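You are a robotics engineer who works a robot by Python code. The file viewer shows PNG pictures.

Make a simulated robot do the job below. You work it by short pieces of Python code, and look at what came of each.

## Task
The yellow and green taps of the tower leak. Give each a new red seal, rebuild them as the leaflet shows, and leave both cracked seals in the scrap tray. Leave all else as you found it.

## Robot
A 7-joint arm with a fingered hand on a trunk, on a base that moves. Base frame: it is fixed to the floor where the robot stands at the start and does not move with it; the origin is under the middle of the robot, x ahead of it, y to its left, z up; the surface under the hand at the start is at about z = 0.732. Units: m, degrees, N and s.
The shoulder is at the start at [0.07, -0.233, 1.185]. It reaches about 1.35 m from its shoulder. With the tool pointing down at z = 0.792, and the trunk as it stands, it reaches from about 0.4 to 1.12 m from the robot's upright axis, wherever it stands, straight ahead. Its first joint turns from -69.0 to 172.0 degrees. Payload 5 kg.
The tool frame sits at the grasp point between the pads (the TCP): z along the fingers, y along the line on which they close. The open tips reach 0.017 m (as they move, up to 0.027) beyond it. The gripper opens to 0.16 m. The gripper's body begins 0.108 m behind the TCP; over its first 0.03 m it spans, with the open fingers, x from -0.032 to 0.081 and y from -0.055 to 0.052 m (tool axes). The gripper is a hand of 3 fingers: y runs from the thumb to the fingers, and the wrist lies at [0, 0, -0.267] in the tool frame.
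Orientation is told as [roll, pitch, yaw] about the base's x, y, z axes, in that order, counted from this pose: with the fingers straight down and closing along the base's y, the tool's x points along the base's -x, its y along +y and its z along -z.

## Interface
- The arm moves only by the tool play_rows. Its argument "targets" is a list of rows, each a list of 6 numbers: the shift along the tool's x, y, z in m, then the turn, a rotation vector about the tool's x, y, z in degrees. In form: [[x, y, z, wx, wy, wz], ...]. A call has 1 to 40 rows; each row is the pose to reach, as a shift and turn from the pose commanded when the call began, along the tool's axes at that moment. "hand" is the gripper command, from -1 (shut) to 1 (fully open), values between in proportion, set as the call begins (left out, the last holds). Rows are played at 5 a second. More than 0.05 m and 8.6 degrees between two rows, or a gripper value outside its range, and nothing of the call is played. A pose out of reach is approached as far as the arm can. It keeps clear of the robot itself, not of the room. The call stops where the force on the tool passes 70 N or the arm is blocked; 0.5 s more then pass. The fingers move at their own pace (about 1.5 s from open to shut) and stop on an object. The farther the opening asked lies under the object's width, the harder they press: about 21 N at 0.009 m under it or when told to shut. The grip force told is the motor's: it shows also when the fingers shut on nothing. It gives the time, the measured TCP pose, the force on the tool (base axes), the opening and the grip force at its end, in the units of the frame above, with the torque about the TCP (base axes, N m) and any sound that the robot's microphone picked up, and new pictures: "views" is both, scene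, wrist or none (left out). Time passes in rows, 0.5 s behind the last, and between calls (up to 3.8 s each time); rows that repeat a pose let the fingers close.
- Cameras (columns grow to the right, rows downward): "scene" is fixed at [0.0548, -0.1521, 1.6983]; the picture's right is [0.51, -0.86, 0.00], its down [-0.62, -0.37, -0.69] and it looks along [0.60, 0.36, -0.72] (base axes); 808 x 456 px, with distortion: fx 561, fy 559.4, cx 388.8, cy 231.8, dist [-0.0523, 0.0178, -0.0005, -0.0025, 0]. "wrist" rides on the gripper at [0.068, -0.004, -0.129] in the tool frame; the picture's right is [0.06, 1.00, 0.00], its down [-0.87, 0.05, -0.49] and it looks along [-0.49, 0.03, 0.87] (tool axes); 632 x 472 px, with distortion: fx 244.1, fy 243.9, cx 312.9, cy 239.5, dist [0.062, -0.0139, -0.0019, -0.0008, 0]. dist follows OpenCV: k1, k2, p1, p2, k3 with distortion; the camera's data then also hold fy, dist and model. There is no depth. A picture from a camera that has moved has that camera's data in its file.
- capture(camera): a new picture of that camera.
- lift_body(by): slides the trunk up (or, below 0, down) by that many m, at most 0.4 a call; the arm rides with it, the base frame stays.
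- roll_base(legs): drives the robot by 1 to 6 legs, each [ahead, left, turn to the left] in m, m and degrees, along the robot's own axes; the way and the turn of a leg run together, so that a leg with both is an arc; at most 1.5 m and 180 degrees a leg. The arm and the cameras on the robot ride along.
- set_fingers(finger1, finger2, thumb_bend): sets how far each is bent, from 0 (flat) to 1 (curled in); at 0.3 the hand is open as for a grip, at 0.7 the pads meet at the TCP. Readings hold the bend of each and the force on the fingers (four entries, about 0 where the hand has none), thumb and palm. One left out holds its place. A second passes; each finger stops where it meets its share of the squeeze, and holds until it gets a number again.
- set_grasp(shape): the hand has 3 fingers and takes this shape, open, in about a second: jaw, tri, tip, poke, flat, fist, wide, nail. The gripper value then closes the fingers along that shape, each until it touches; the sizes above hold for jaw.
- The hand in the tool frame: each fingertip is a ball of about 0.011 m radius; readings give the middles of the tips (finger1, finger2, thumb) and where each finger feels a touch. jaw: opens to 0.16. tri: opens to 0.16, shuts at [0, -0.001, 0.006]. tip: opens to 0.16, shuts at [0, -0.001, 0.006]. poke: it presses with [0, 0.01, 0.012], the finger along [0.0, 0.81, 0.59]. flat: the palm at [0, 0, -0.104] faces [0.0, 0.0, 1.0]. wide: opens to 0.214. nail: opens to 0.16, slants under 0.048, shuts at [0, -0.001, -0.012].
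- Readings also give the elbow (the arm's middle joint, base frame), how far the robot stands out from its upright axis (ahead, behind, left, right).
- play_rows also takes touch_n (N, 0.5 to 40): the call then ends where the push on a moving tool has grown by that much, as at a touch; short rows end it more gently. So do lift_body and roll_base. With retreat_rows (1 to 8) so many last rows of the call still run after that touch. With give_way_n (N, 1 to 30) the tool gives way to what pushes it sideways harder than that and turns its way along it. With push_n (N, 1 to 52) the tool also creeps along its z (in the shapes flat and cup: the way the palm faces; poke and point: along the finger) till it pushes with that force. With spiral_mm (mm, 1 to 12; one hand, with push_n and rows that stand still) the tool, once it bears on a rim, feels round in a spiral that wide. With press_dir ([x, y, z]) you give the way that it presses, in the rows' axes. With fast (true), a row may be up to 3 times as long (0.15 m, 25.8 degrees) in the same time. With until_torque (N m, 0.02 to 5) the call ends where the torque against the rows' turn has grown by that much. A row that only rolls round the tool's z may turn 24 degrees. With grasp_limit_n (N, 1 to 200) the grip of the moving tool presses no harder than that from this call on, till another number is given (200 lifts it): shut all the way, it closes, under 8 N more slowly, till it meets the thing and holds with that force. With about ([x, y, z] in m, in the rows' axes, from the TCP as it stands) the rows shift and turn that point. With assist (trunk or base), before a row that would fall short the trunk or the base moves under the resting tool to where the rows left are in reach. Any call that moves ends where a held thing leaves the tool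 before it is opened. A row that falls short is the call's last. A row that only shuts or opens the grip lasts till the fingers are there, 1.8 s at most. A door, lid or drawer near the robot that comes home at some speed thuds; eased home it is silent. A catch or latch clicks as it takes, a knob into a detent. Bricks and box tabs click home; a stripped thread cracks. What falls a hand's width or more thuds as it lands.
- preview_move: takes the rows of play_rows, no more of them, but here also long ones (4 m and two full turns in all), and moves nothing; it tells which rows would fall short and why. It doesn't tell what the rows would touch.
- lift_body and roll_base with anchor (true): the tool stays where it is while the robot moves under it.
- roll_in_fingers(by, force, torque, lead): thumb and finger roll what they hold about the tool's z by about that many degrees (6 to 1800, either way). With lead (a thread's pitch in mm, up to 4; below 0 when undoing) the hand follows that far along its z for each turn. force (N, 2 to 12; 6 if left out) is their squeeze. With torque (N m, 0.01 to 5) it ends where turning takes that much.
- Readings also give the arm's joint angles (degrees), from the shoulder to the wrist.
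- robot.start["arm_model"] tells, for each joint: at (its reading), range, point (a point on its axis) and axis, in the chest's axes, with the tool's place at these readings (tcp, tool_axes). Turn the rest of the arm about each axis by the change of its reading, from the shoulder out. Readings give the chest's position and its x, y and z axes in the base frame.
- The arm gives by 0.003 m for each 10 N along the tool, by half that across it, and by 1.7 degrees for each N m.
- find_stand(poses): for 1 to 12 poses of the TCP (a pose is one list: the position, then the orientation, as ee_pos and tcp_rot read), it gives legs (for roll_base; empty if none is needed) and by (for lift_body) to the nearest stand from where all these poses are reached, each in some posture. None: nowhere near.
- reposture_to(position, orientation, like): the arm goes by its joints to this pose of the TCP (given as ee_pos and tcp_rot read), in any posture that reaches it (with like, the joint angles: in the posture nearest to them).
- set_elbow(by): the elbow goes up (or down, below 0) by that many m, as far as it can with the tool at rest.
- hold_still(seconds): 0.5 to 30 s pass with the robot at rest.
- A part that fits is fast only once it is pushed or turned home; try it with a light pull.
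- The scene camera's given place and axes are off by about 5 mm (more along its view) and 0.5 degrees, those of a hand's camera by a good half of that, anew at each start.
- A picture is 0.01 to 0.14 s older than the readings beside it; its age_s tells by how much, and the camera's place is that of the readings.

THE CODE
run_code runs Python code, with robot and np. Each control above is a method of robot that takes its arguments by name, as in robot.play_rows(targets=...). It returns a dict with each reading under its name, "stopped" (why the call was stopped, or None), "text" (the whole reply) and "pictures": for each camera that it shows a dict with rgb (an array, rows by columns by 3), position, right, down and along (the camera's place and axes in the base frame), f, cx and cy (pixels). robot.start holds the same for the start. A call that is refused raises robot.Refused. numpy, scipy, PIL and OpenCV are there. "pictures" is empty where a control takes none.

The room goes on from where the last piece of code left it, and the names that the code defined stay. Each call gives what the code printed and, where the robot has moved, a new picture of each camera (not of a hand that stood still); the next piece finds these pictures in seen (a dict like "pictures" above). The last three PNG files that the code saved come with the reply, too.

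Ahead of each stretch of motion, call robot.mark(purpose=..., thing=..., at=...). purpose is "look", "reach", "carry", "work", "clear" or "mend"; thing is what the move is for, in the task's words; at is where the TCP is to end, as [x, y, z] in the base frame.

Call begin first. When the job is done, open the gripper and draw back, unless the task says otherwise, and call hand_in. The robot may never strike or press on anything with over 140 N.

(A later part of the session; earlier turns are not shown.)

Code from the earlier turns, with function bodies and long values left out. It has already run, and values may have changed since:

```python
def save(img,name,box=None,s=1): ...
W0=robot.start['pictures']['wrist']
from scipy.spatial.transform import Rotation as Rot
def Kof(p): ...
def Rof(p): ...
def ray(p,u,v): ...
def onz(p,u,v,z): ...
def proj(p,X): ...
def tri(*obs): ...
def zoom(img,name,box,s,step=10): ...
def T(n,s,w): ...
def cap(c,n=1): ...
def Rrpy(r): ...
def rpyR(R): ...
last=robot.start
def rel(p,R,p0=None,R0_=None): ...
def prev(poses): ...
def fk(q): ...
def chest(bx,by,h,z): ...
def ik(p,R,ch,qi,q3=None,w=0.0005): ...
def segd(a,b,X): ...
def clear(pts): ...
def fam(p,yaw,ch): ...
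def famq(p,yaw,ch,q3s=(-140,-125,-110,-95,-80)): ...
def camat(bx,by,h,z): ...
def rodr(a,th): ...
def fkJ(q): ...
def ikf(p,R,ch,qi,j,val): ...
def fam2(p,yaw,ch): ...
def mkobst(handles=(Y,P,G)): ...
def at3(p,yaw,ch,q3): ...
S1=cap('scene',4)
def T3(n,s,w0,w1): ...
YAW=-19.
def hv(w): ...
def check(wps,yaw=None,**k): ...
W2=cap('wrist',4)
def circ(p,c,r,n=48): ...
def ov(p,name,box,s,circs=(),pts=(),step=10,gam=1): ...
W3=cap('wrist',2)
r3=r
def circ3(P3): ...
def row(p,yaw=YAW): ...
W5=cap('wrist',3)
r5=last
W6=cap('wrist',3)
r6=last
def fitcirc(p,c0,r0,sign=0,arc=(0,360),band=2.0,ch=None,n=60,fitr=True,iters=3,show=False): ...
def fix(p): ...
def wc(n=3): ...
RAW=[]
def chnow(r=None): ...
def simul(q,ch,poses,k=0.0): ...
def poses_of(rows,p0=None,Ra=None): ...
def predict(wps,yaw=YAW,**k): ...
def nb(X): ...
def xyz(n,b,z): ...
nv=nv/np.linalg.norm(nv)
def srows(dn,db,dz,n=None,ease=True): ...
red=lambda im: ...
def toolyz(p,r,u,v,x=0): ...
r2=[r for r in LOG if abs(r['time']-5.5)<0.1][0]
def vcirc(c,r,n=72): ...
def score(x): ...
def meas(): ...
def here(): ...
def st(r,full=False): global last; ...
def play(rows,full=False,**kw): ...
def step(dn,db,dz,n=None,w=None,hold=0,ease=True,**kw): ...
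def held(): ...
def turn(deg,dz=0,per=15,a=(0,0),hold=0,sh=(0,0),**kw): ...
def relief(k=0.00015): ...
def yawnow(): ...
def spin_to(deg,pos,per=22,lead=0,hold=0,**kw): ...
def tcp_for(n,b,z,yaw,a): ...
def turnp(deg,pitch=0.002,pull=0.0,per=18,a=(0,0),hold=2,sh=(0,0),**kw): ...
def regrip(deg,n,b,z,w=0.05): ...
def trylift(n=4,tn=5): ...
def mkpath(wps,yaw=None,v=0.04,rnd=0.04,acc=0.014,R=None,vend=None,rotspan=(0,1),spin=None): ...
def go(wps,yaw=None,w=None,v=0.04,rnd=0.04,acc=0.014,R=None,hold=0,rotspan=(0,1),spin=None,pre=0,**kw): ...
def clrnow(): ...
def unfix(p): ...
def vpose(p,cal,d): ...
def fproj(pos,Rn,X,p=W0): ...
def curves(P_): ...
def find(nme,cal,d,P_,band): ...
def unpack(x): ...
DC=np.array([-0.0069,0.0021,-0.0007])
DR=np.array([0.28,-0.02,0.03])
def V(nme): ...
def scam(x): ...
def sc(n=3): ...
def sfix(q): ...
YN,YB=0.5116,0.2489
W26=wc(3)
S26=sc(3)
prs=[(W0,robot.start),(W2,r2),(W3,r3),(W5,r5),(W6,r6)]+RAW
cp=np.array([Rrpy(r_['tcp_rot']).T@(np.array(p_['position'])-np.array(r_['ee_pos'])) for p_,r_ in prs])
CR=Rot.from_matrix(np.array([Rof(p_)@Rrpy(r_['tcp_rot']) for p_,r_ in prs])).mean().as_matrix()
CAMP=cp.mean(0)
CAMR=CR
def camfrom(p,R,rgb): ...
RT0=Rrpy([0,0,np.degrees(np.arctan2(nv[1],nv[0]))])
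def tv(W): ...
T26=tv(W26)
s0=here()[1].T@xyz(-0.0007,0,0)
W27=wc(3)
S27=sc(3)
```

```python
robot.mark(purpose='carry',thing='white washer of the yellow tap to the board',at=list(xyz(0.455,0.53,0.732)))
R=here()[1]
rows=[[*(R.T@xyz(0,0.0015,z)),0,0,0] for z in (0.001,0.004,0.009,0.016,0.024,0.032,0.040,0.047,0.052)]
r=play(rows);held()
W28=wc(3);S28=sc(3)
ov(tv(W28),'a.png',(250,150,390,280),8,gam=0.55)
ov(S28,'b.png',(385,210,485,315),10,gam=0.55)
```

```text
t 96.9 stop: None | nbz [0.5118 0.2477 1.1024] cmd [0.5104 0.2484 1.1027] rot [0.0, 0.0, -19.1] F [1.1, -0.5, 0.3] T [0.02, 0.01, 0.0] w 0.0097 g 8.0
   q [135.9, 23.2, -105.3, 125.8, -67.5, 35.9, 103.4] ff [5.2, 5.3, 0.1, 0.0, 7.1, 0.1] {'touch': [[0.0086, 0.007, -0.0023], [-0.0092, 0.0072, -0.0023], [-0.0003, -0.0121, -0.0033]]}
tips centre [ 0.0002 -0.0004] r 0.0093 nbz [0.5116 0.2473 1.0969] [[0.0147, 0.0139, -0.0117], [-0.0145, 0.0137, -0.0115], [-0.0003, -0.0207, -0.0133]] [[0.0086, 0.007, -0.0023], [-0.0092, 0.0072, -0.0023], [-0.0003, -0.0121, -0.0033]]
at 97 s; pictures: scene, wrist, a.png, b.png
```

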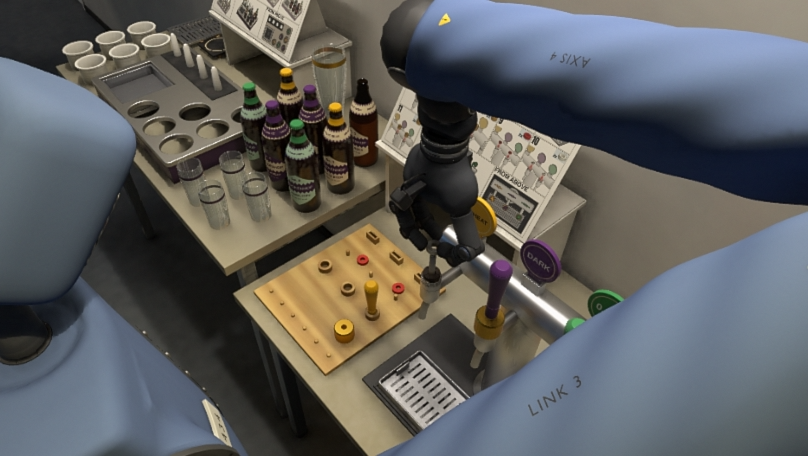

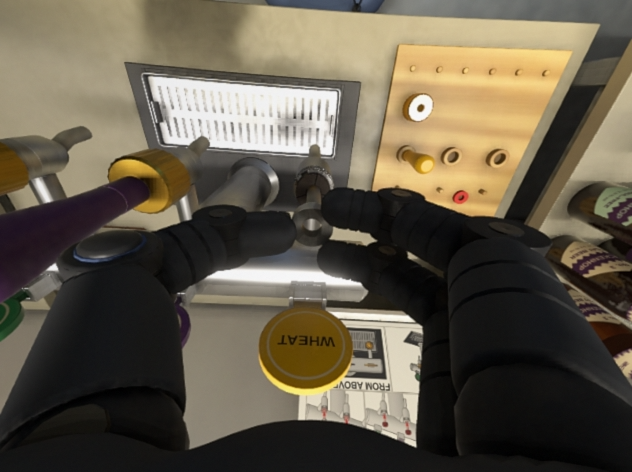

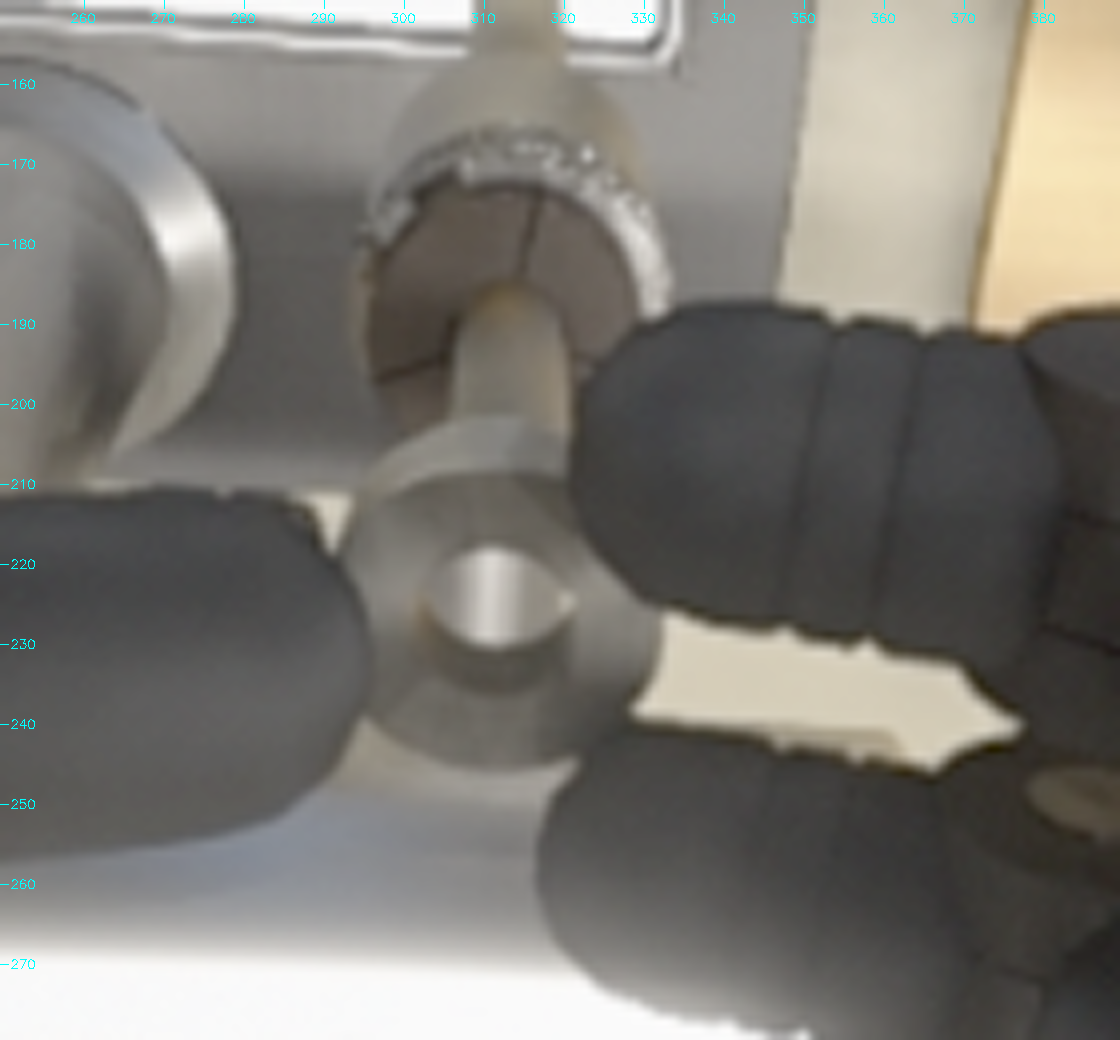

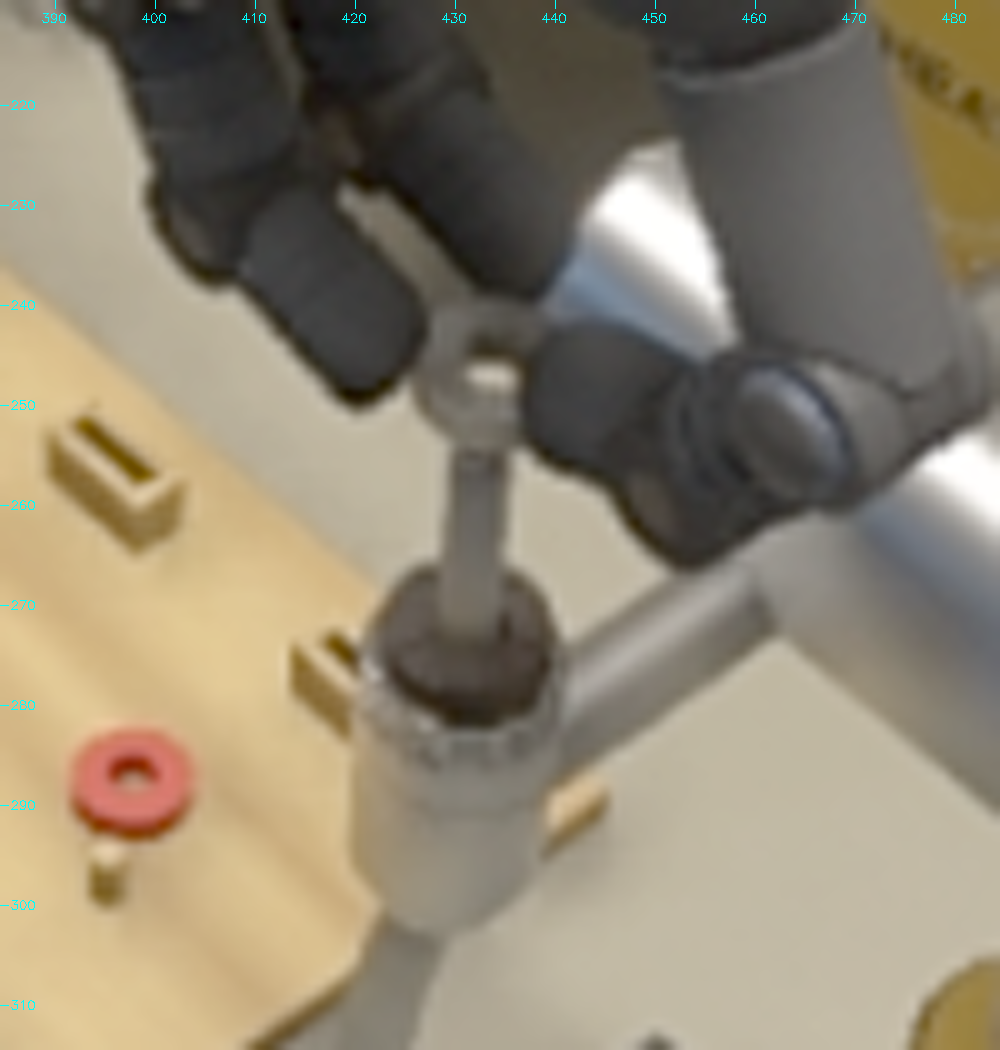

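```python
WAS=(0.455,0.545)
wp=[xyz(0.505,0.27,1.125),xyz(0.46,0.50,1.05),xyz(*WAS,0.90),xyz(*WAS,0.745)]
predict(wp)
r=go(wp,YAW,v=0.045,rnd=0.08,hold=1)
print('clr',clrnow())
r=step(0,0,-0.02,n=8,ease=False,touch_n=2.5);held();WASz=meas()[0].copy()
W29=wc(3);S29=sc(3)
ov(tv(W29),'a.png',(250,150,390,280),8,gam=0.55)
```

```text
pred q [ 110.  -16. -117.  107.  -54.    9.  121.] elbow [0.5896 0.0159 1.345 ] min clr 0.157 end clr 0.157 q range [ 110.  -16. -117.  107.  -68.    9.  103.] [ 137.   23. -100.  125.  -54.   38.  122.]
t 100.5 stop: None | nbz [0.456  0.5454 0.7438] cmd [0.455 0.545 0.745] rot [-0.1, 0.1, -19.1] F [0.6, -0.2, -0.2] T [0.01, 0.02, 0.0] w 0.0096 g 7.4
   q [109.5, -16.5, -116.7, 107.4, -54.3, 8.8, 121.5] ff [5.6, 5.6, 0.0, 0.1, 6.9, 0.1] {'touch': [[0.0096, 0.0073, -0.002], [-0.009, 0.0068, -0.0021], [-0.0002, -0.0125, -0.0037]]}
clr 0.15891501954307005
t 102.1 stop: stopped in row 6: the force on the tool changed by as much as was asked; the commanded pose now lies on the row's line, as far along as the tool got | nbz [0.4551 0.5453 0.7357] cmd [0.455  0.545  0.7358] rot [-0.1, 0.1, -19.1] F [-1.0, -0.6, 0.8] T [-0.01, -0.02, 0.01] w 0.0095 g 7.8
   q [108.8, -16.6, -117.1, 107.3, -54.2, 8.1, 121.4] ff [4.9, 5.8, 0.0, 0.0, 7.6, 0.1] {'touch': [[0.009, 0.006, -0.0022], [-0.009, 0.0063, -0.002], [-0.0002, -0.0121, -0.0028]]}
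tips centre [ 0.0007 -0.0002] r 0.0095 nbz [0.4544 0.5451 0.7302] [[0.016, 0.0135, -0.012], [-0.0145, 0.0137, -0.0115], [-0.0003, -0.0207, -0.0133]] [[0.009, 0.006, -0.0022], [-0.009, 0.0063, -0.002], [-0.0002, -0.0121, -0.0028]]
at 102 s; pictures: scene, wrist, a.png
```

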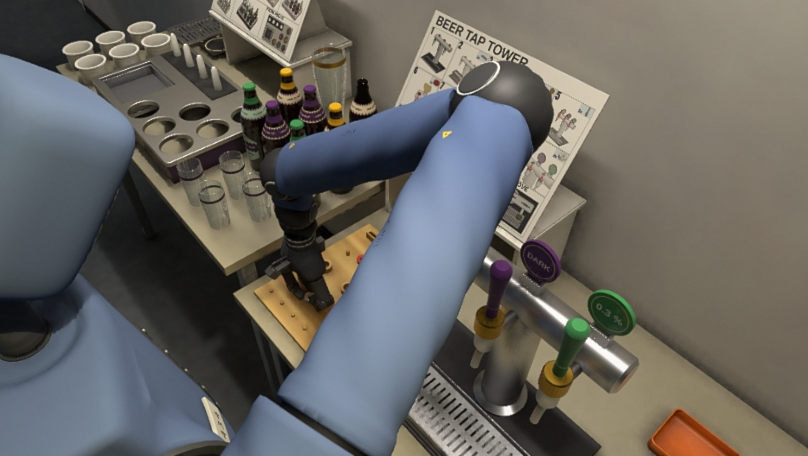

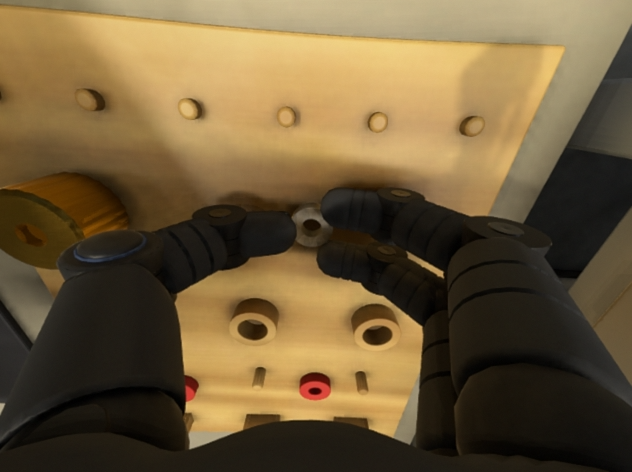

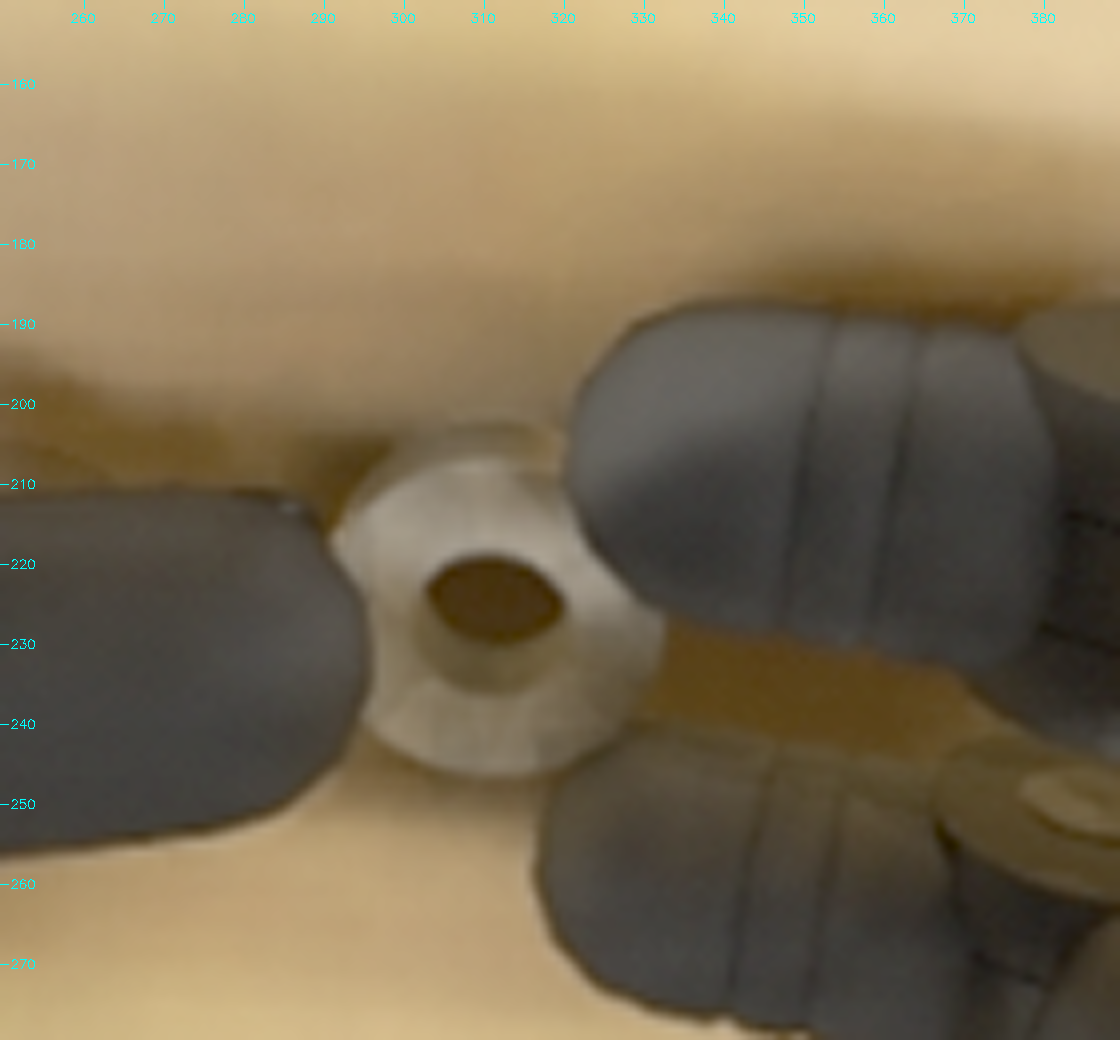

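```python
robot.mark(purpose='clear',thing='white washer of the yellow tap',at=list(xyz(0.455,0.54,0.90)))
r=play([[0]*6]*2,hand=hv(0.038))
W30=wc(3);print(last['fingertips'],last.get('touch'))
T30=tv(W30)
robot.mark(purpose='reach',thing='cracked seal of the yellow tap',at=list(xyz(YN,YB,1.042)))
r=go([xyz(0.455,0.54,0.92),xyz(0.465,0.45,1.12),xyz(YN-0.0005,YB+0.0003,1.15),xyz(YN-0.0005,YB+0.0003,1.075)],YAW,v=0.045,rnd=0.07,hold=1)
W31=wc(3);S31=sc(3)
ov(T30,'a.png',(250,150,390,280),8,gam=0.55)
ov(tv(W31),'b.png',(250,150,390,280),8,gam=0.55)
```

```text
t 103.7 stop: None | nbz [0.455  0.5452 0.7355] cmd [0.455  0.545  0.7358] rot [0.0, 0.1, -19.1] F [0.8, 0.3, 0.0] T [0.01, 0.03, 0.05] w 0.036 g 0.0
   q [108.8, -16.6, -117.1, 107.3, -54.2, 8.1, 121.4] ff [0.0, 0.0, 0.0, 0.1, 0.1, 0.0] {'mean force': [-0.03, 0.03, 0.07]}
[[0.0152, 0.0295, -0.0114], [-0.0145, 0.0289, -0.0115], [0.0007, -0.0322, -0.0129]] None
t 107.9 stop: None | nbz [0.5142 0.2497 1.0744] cmd [0.5111 0.2492 1.075 ] rot [-0.1, 0.0, -19.1] F [-0.1, -0.6, -0.6] T [-0.02, 0.0, -0.02] w 0.0363 g 0.1
   q [133.4, 22.7, -105.7, 126.6, -67.1, 32.8, 104.3] ff [0.1, 0.0, 0.1, 0.0, 0.1, 0.1]
at 108 s; pictures: scene, wrist, a.png, b.png
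```

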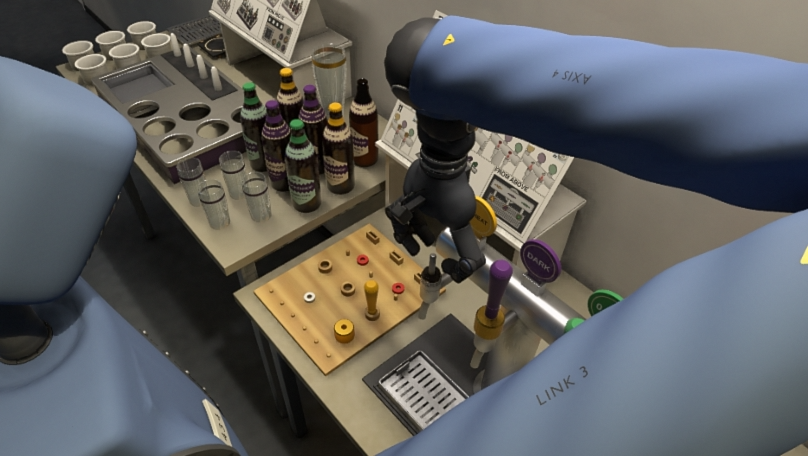

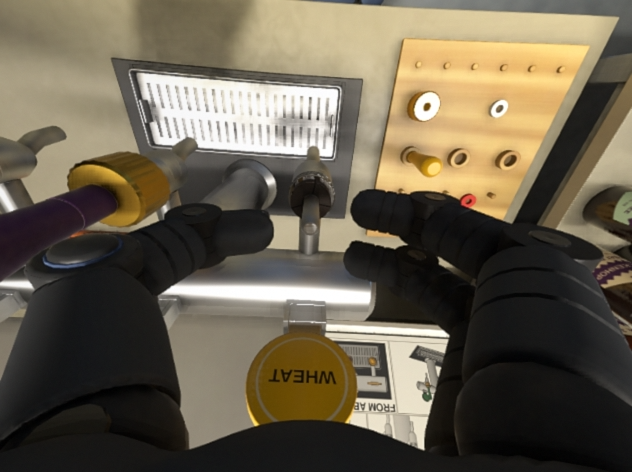

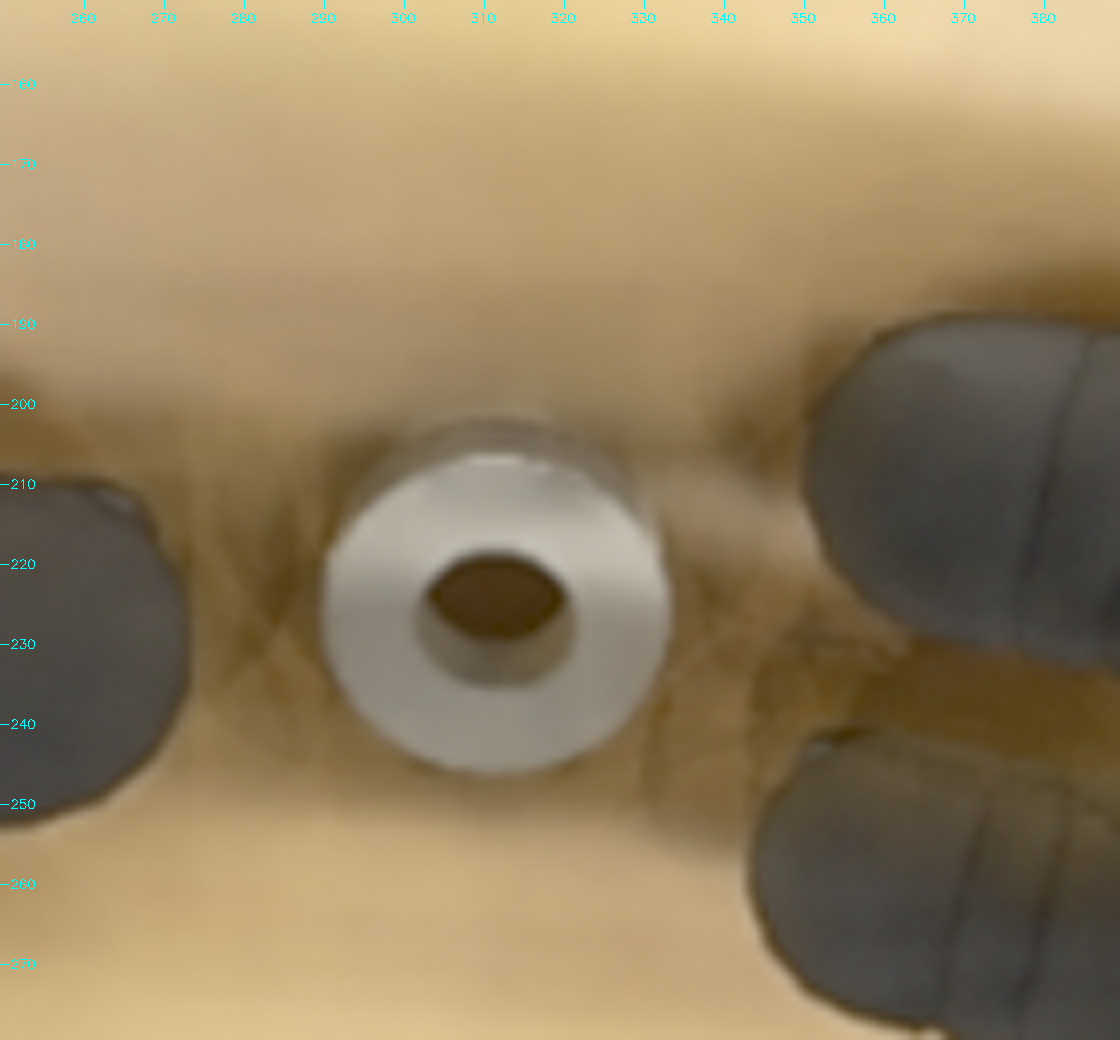

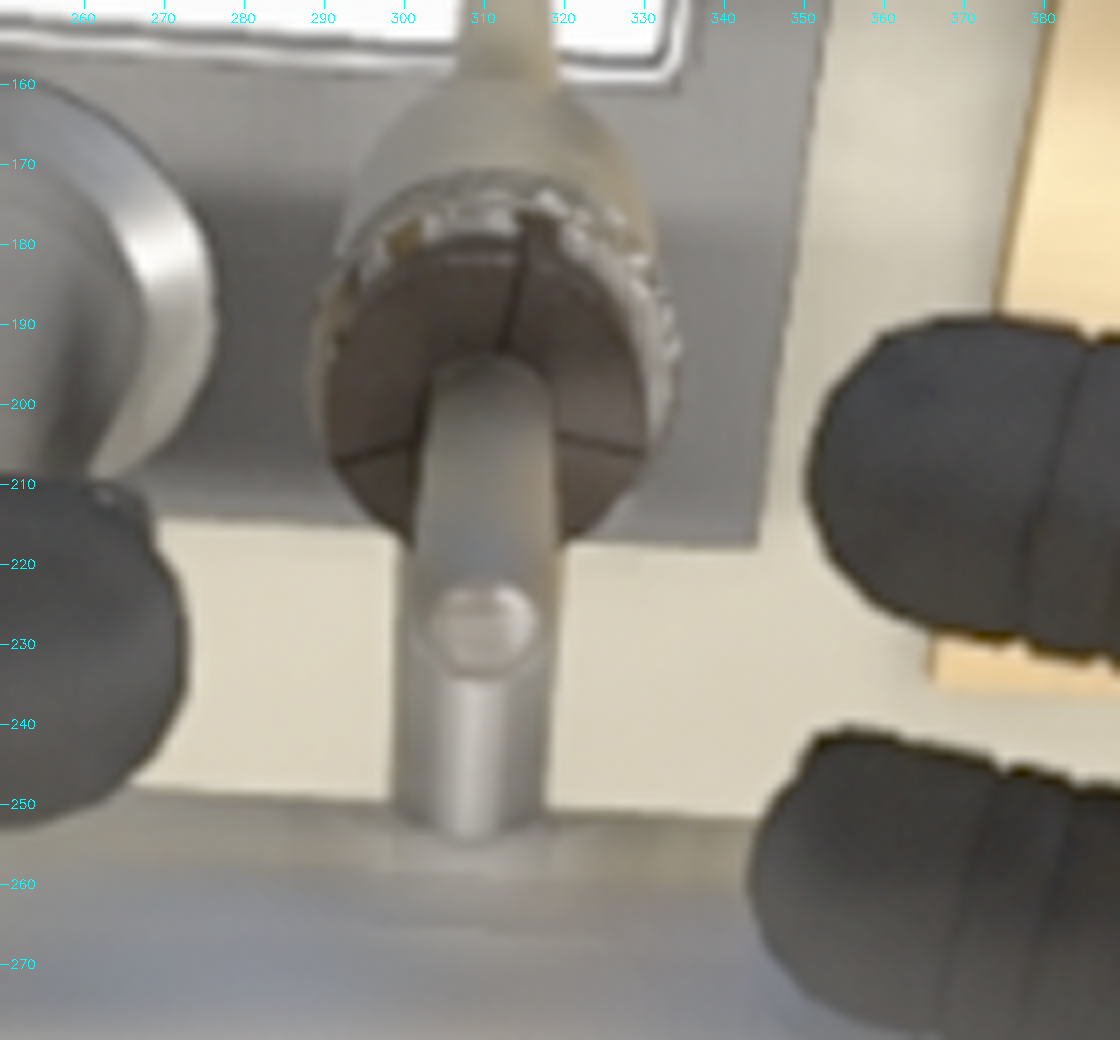

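```python
for z in (0.004,0.006,0.008):
    c,rr,e=fitcirc(T30,onz(T30,311.5,226.3,z),0.012,band=1.5);c2,r2_,e2=fitcirc(T30,onz(T30,311.5,227,z),0.0055,arc=(100,260),band=1.5);print('washer',z,nb(c),rr,e,nb(c2),r2_,e2)
T31=tv(W31);zt=meas()[0][2]
for z in (1.046,1.048,1.05):
    c,rr,e=fitcirc(T31,onz(T31,310.2,200,z-zt),0.013,arc=[(25,110),(160,200),(255,335)],band=1.5);print('seal',z,nb(c),rr,e)
print('stem',nb(onz(T31,309.8,228.4,1.088-zt)),nb(meas()[0]))
ov(T31,'a.png',(280,165,345,245),14,[(c,rr)],gam=0.5)
```

```text
washer 0.004 [0.0015 0.0003 0.004 ] 0.012431377677955525 0.1240111591416529 [0.0015 0.0003 0.004 ] 0.00561934604890061 0.03995199287465886
washer 0.006 [0.0005 0.0003 0.006 ] 0.012232890391307084 0.12262514003490059 [0.0005 0.0002 0.006 ] 0.005540897808353756 0.039302707857845905
washer 0.008 [-0.0005  0.0002  0.008 ] 0.0120319991197541 0.12264498307148917 [-0.0005  0.0002  0.008 ] 0.00545416395160368 0.03985093137621208
seal 1.046 [-0.0023 -0.0011 -0.0284] 0.014419245706112378 0.2830153766395523
seal 1.048 [-0.0032 -0.0011 -0.0264] 0.014262948068404715 0.2569150680647307
seal 1.05 [-0.0039 -0.0011 -0.0244] 0.0140826519987997 0.25582905768531267
stem [-0.0025 -0.0008  0.0136] [0.5142 0.2497 1.0744]
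at 108 s; pictures: a.png
```

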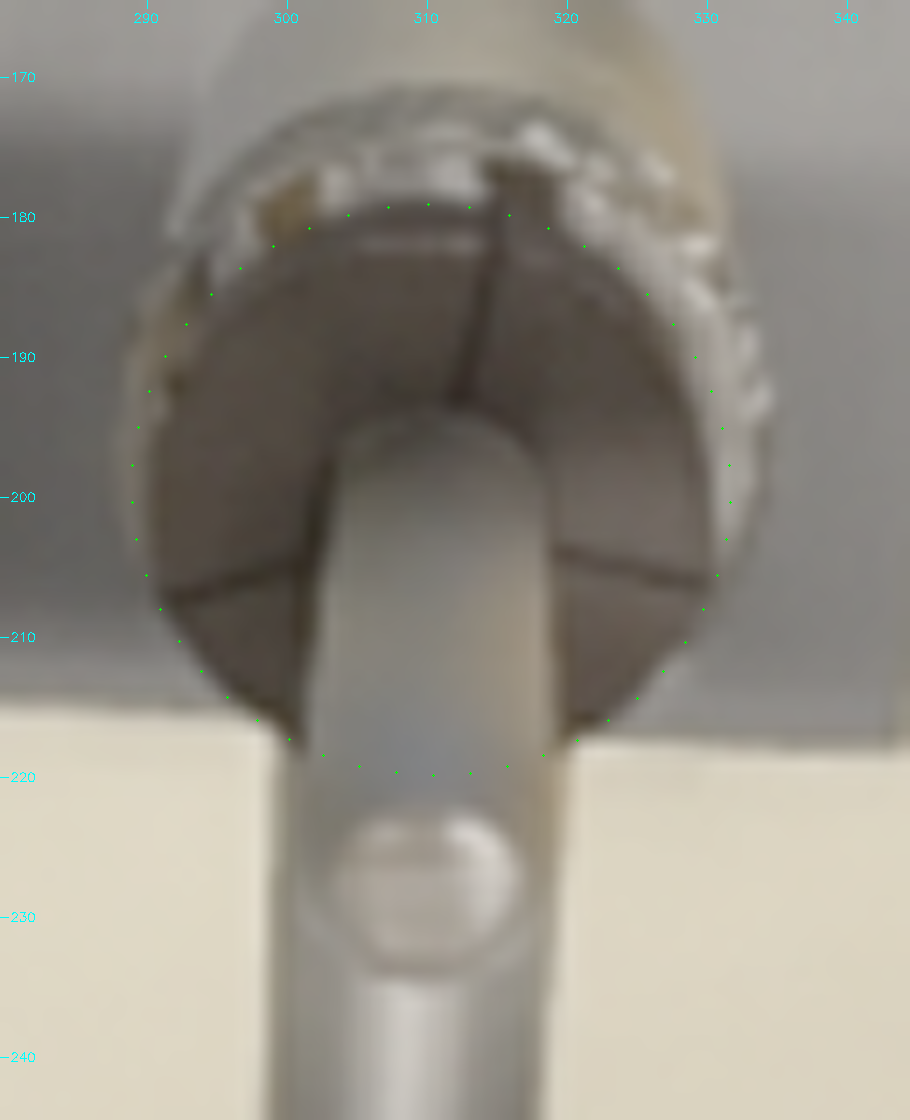

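```python
r=go([xyz(0.5105,0.2487,1.0423)],YAW,v=0.02,acc=0.008,hold=1)
W32=wc(2);T32=tv(W32);zt=meas()[0][2]
print('stem',nb(onz(T32,*proj(T32,[0,0,1.088-zt])[0],1.088-zt)))
c,rr,e=fitcirc(T32,[0,0,1.048-zt],0.013,arc=[(25,100),(260,335)],band=2.5);print('seal',nb(c),rr,e)
ov(T32,'a.png',(250,160,390,290),8,[(c,rr)],gam=0.55)
```

```text
t 109.0 stop: None | nbz [0.5125 0.2485 1.0427] cmd [0.5105 0.2487 1.0423] rot [0.0, 0.0, -19.0] F [0.1, 0.8, -0.3] T [0.01, 0.0, 0.04] w 0.0363 g 0.1
   q [131.1, 22.3, -107.0, 128.1, -65.8, 29.3, 105.7] ff [0.1, 0.0, 0.1, 0.0, 0.1, 0.0] 
stem [-0.      0.      0.0453]
seal [-0.0009 -0.0005  0.0053] 0.01458277966906841 0.24449815735195846
at 109 s; pictures: scene, wrist, a.png
```

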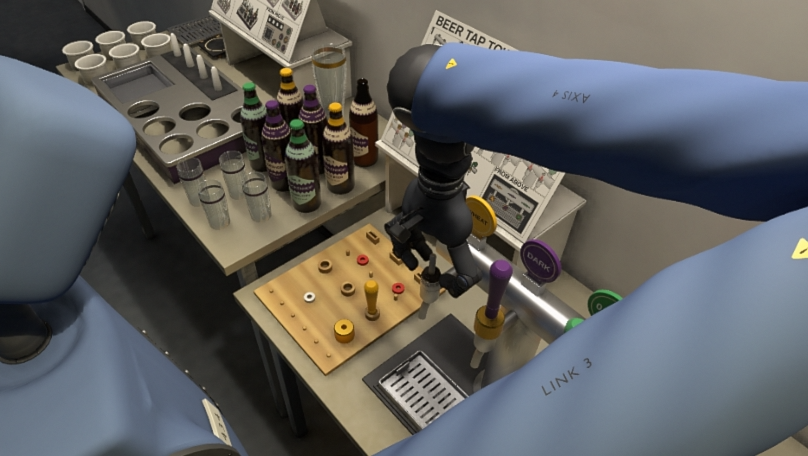

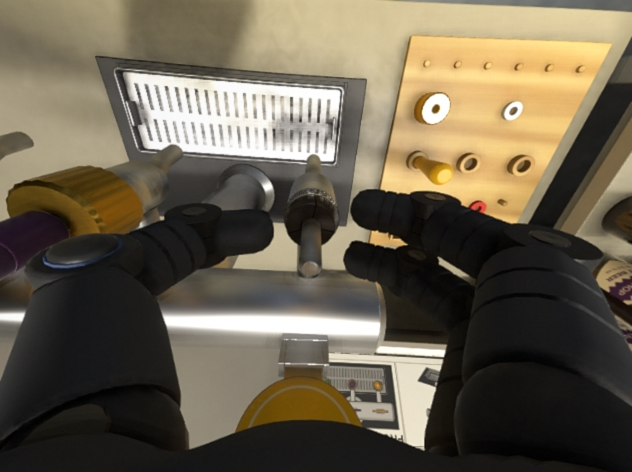

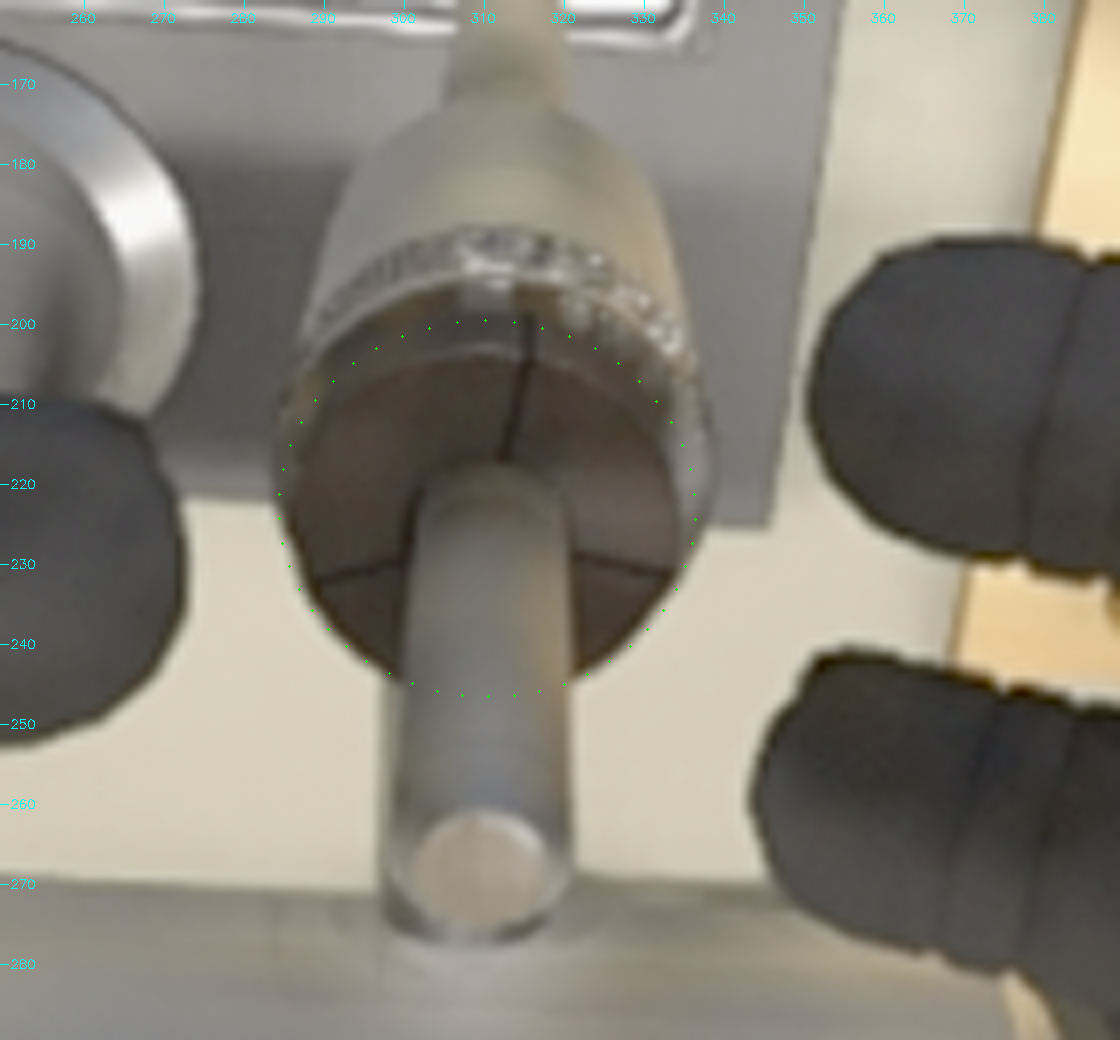

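```python
s0=here()[1].T@xyz(-0.0003,-0.0003,-0.0012)
r=play([[*s0,0,0,0]]*3,hand=-1,grasp_limit_n=8);held();SEALz=meas()[0][2]
W33=wc(2)
t=last.get('touch')
if t and len(t)==3:
    robot.mark(purpose='carry',thing='cracked seal of the yellow tap to the scrap tray',at=list(xyz(0.76,-0.19,0.75)))
    R=here()[1]
    r=play([[*(R.T@xyz(0,0,z)),0,0,0] for z in (0.002,0.006,0.012,0.020,0.028,0.036,0.044,0.052,0.058)]);held()
W34=wc(2);S34=sc(3)
ov(tv(W33),'a.png',(250,160,390,290),8,gam=0.55)
ov(tv(W34),'c.png',(250,150,390,280),8,gam=0.55)
ov(S34,'b.png',(385,210,485,315),10,gam=0.55)
```

```text
t 110.1 stop: None | nbz [0.5113 0.2494 1.0416] cmd [0.5102 0.2484 1.0411] rot [0.0, 0.0, -19.0] F [1.4, 0.4, 1.0] T [0.08, -0.03, -0.01] w 0.0162 g 0.0
   q [131.1, 22.3, -107.0, 128.1, -65.9, 29.2, 105.6] ff [2.7, 0.0, 0.0, 0.1, 2.6, 0.0] {'mean force': [-0.08, 0.05, 0.19], 'touch': [[0.009, 0.0119, -0.0031], None, [0.0015, -0.0128, -0.0072]]}
tips centre [0.002  0.0004] r 0.0117 nbz [0.5093 0.2498 1.0361] [[0.0151, 0.0189, -0.0114], [-0.0147, 0.0158, -0.012], [0.0007, -0.0223, -0.0124]] [[0.009, 0.0119, -0.0031], None, [0.0015, -0.0128, -0.0072]]
t 112.5 stop: None | nbz [0.513  0.2485 1.0983] cmd [0.5102 0.2484 1.0991] rot [0.0, -0.1, -19.0] F [0.2, 0.9, -0.6] T [0.02, 0.03, 0.02] w 0.0139 g 7.4
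   q [135.1, 23.2, -104.8, 125.9, -68.0, 35.4, 103.5] ff [5.5, 2.6, 0.1, 0.0, 6.7, 0.0] {'touch': [[0.0084, 0.0108, -0.0021], [-0.0088, 0.0069, -0.0017], [0.0009, -0.0119, -0.0072]]}
tips centre [0.0021 0.0008] r 0.0113 nbz [0.511  0.2493 1.0928] [[0.0151, 0.0189, -0.0114], [-0.0152, 0.0149, -0.012], [0.0001, -0.0214, -0.0126]] [[0.0084, 0.0108, -0.0021], [-0.0088, 0.0069, -0.0017], [0.0009, -0.0119, -0.0072]]
at 113 s; pictures: scene, wrist, a.png, c.png, b.png
```

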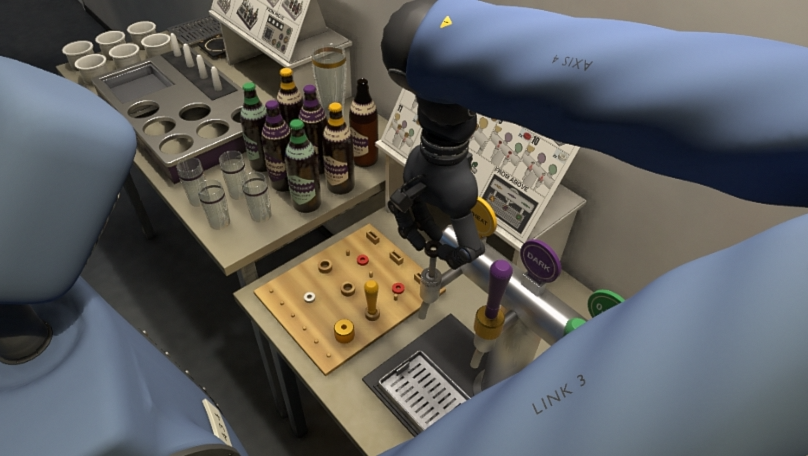

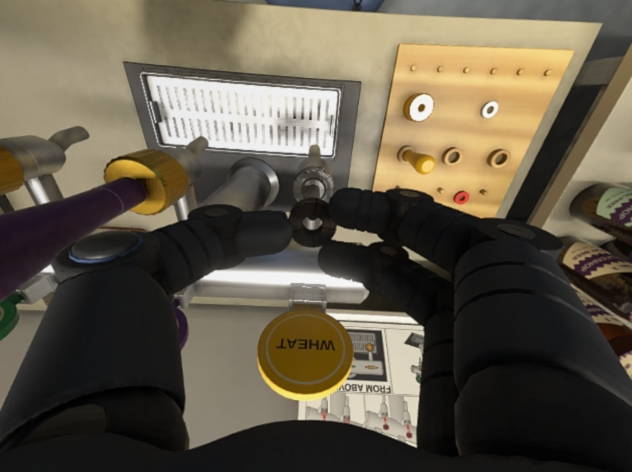

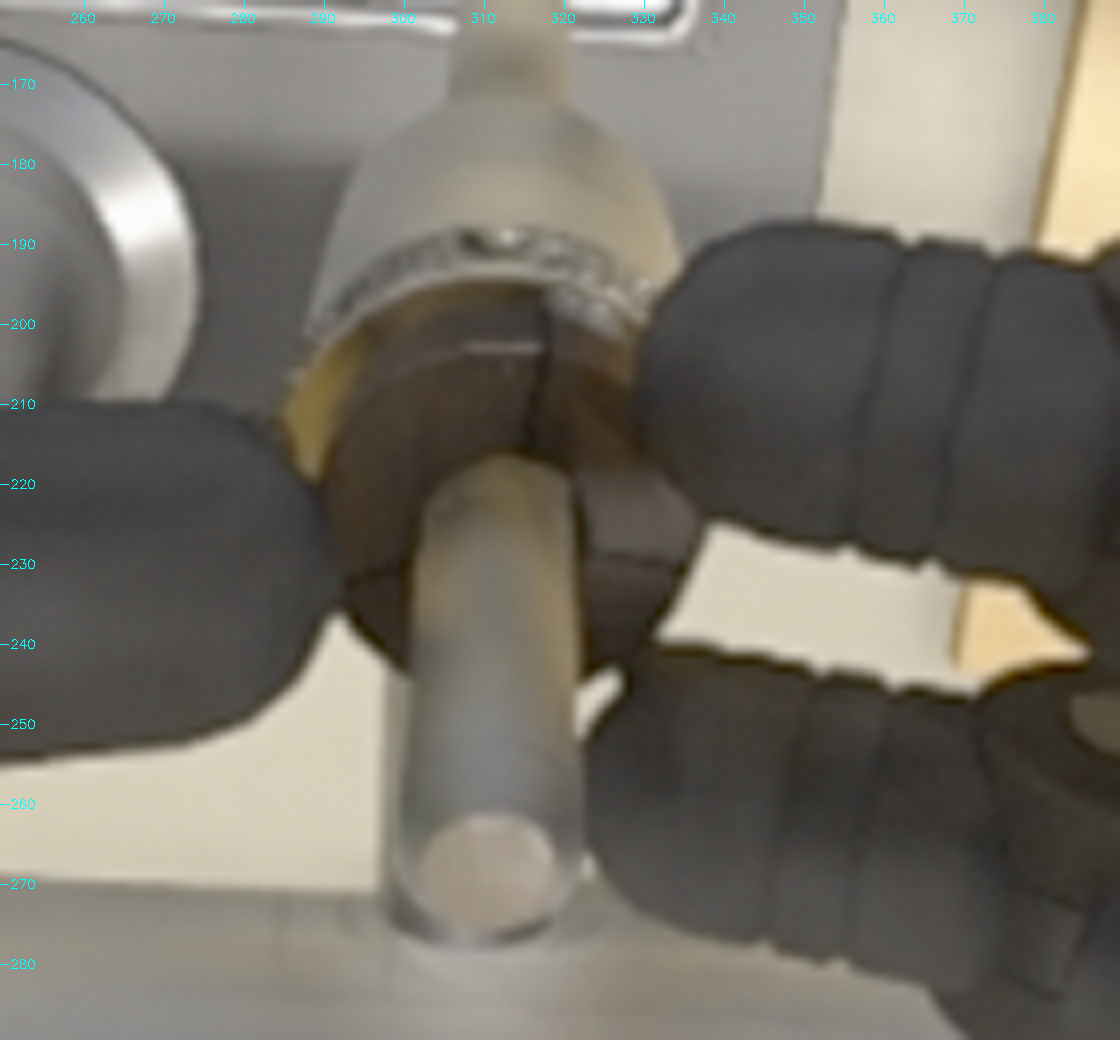

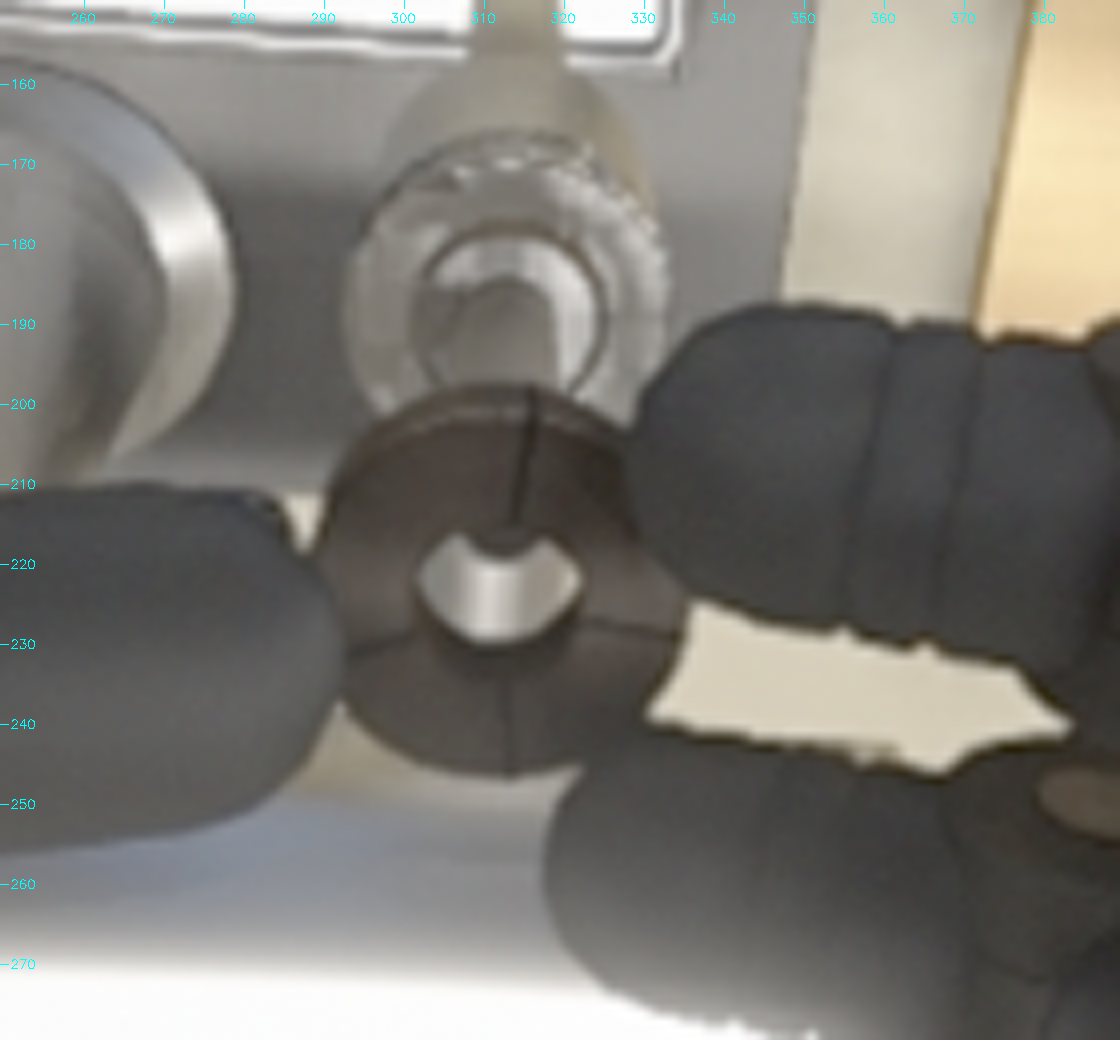

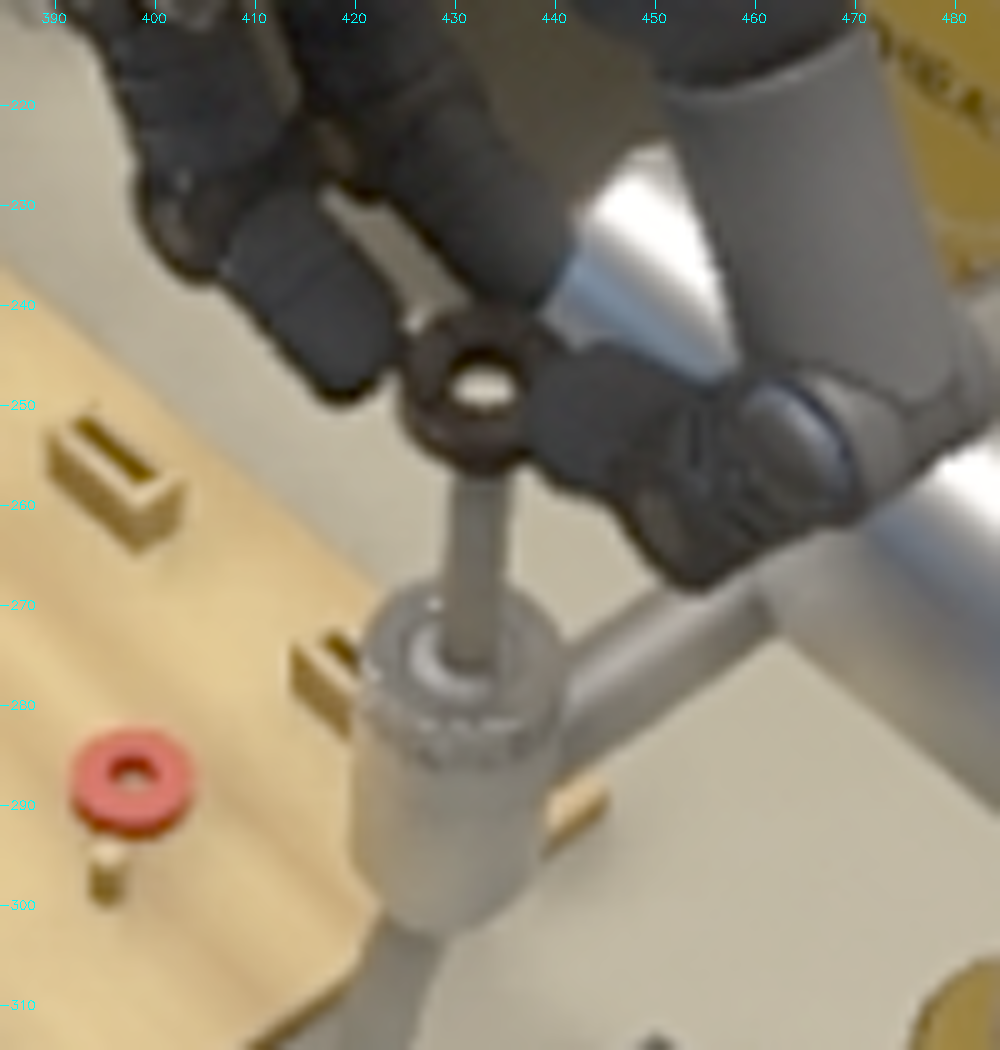

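```python
SC=sfix(S1)
for uv in ((678,408),(648,441),(738,454),(560,268),(760,412)): print(nb(onz(SC,*uv,0.745)),nb(onz(SC,*uv,0.72)))
wp=[xyz(0.511,0.248,1.225),xyz(0.62,0.06,1.225),xyz(0.76,-0.17,1.10),xyz(0.765,-0.19,0.84)]
predict(wp);check(wp,YAW)
r=go(wp,YAW,v=0.045,rnd=0.07,hold=1);held()
W35=wc(3);S35=sc(2)
ov(W35,'a.png',(160,80,480,320),4,gam=0.8,step=20)
```

```text
[ 0.8267 -0.1207  0.745 ] [ 0.8456 -0.1204  0.72  ]
[ 0.7269 -0.1183  0.745 ] [ 0.7432 -0.118   0.72  ]
[ 0.8282 -0.2395  0.745 ] [ 0.8471 -0.2423  0.72  ]
[0.9354 0.2413 0.745 ] [0.9571 0.251  0.72  ]
[ 0.9379 -0.2292  0.745 ] [ 0.9597 -0.2318  0.72  ]
pred q [ 120.   45. -138.   96.  -63.   18.   45.] elbow [ 0.269 -0.48   1.366] min clr 0.228 end clr 0.228 q range [ 120.   23. -138.   93.  -82.   18.   41.] [ 146.   45. -103.  125.  -63.   47.  103.]
every row is in reach
fingertips at the last pose, as now bent (base frame): [[0.658, -0.403, 0.851], [0.685, -0.416, 0.852], [0.659, -0.446, 0.853]]
t 117.5 stop: None | nbz [ 0.7649 -0.1905  0.838 ] cmd [ 0.765 -0.19   0.84 ] rot [-0.1, 0.2, -19.1] F [-0.8, 0.7, -0.3] T [-0.01, -0.01, -0.01] w 0.0138 g 8.2
   q [116.3, 48.4, -129.7, 96.0, -69.1, 14.7, 43.7] ff [5.8, 2.1, 0.0, 0.0, 6.1, 0.0] {'touch': [[0.009, 0.0111, -0.0019], [-0.009, 0.0075, -0.002], [0.0013, -0.013, -0.0058]]}
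tips centre [0.0027 0.0006] r 0.0111 nbz [ 0.7622 -0.1899  0.8325] [[0.0151, 0.0189, -0.0114], [-0.0151, 0.0137, -0.0126], [0.0001, -0.0214, -0.0126]] [[0.009, 0.0111, -0.0019], [-0.009, 0.0075, -0.002], [0.0013, -0.013, -0.0058]]
at 118 s; pictures: scene, wrist, a.png
```

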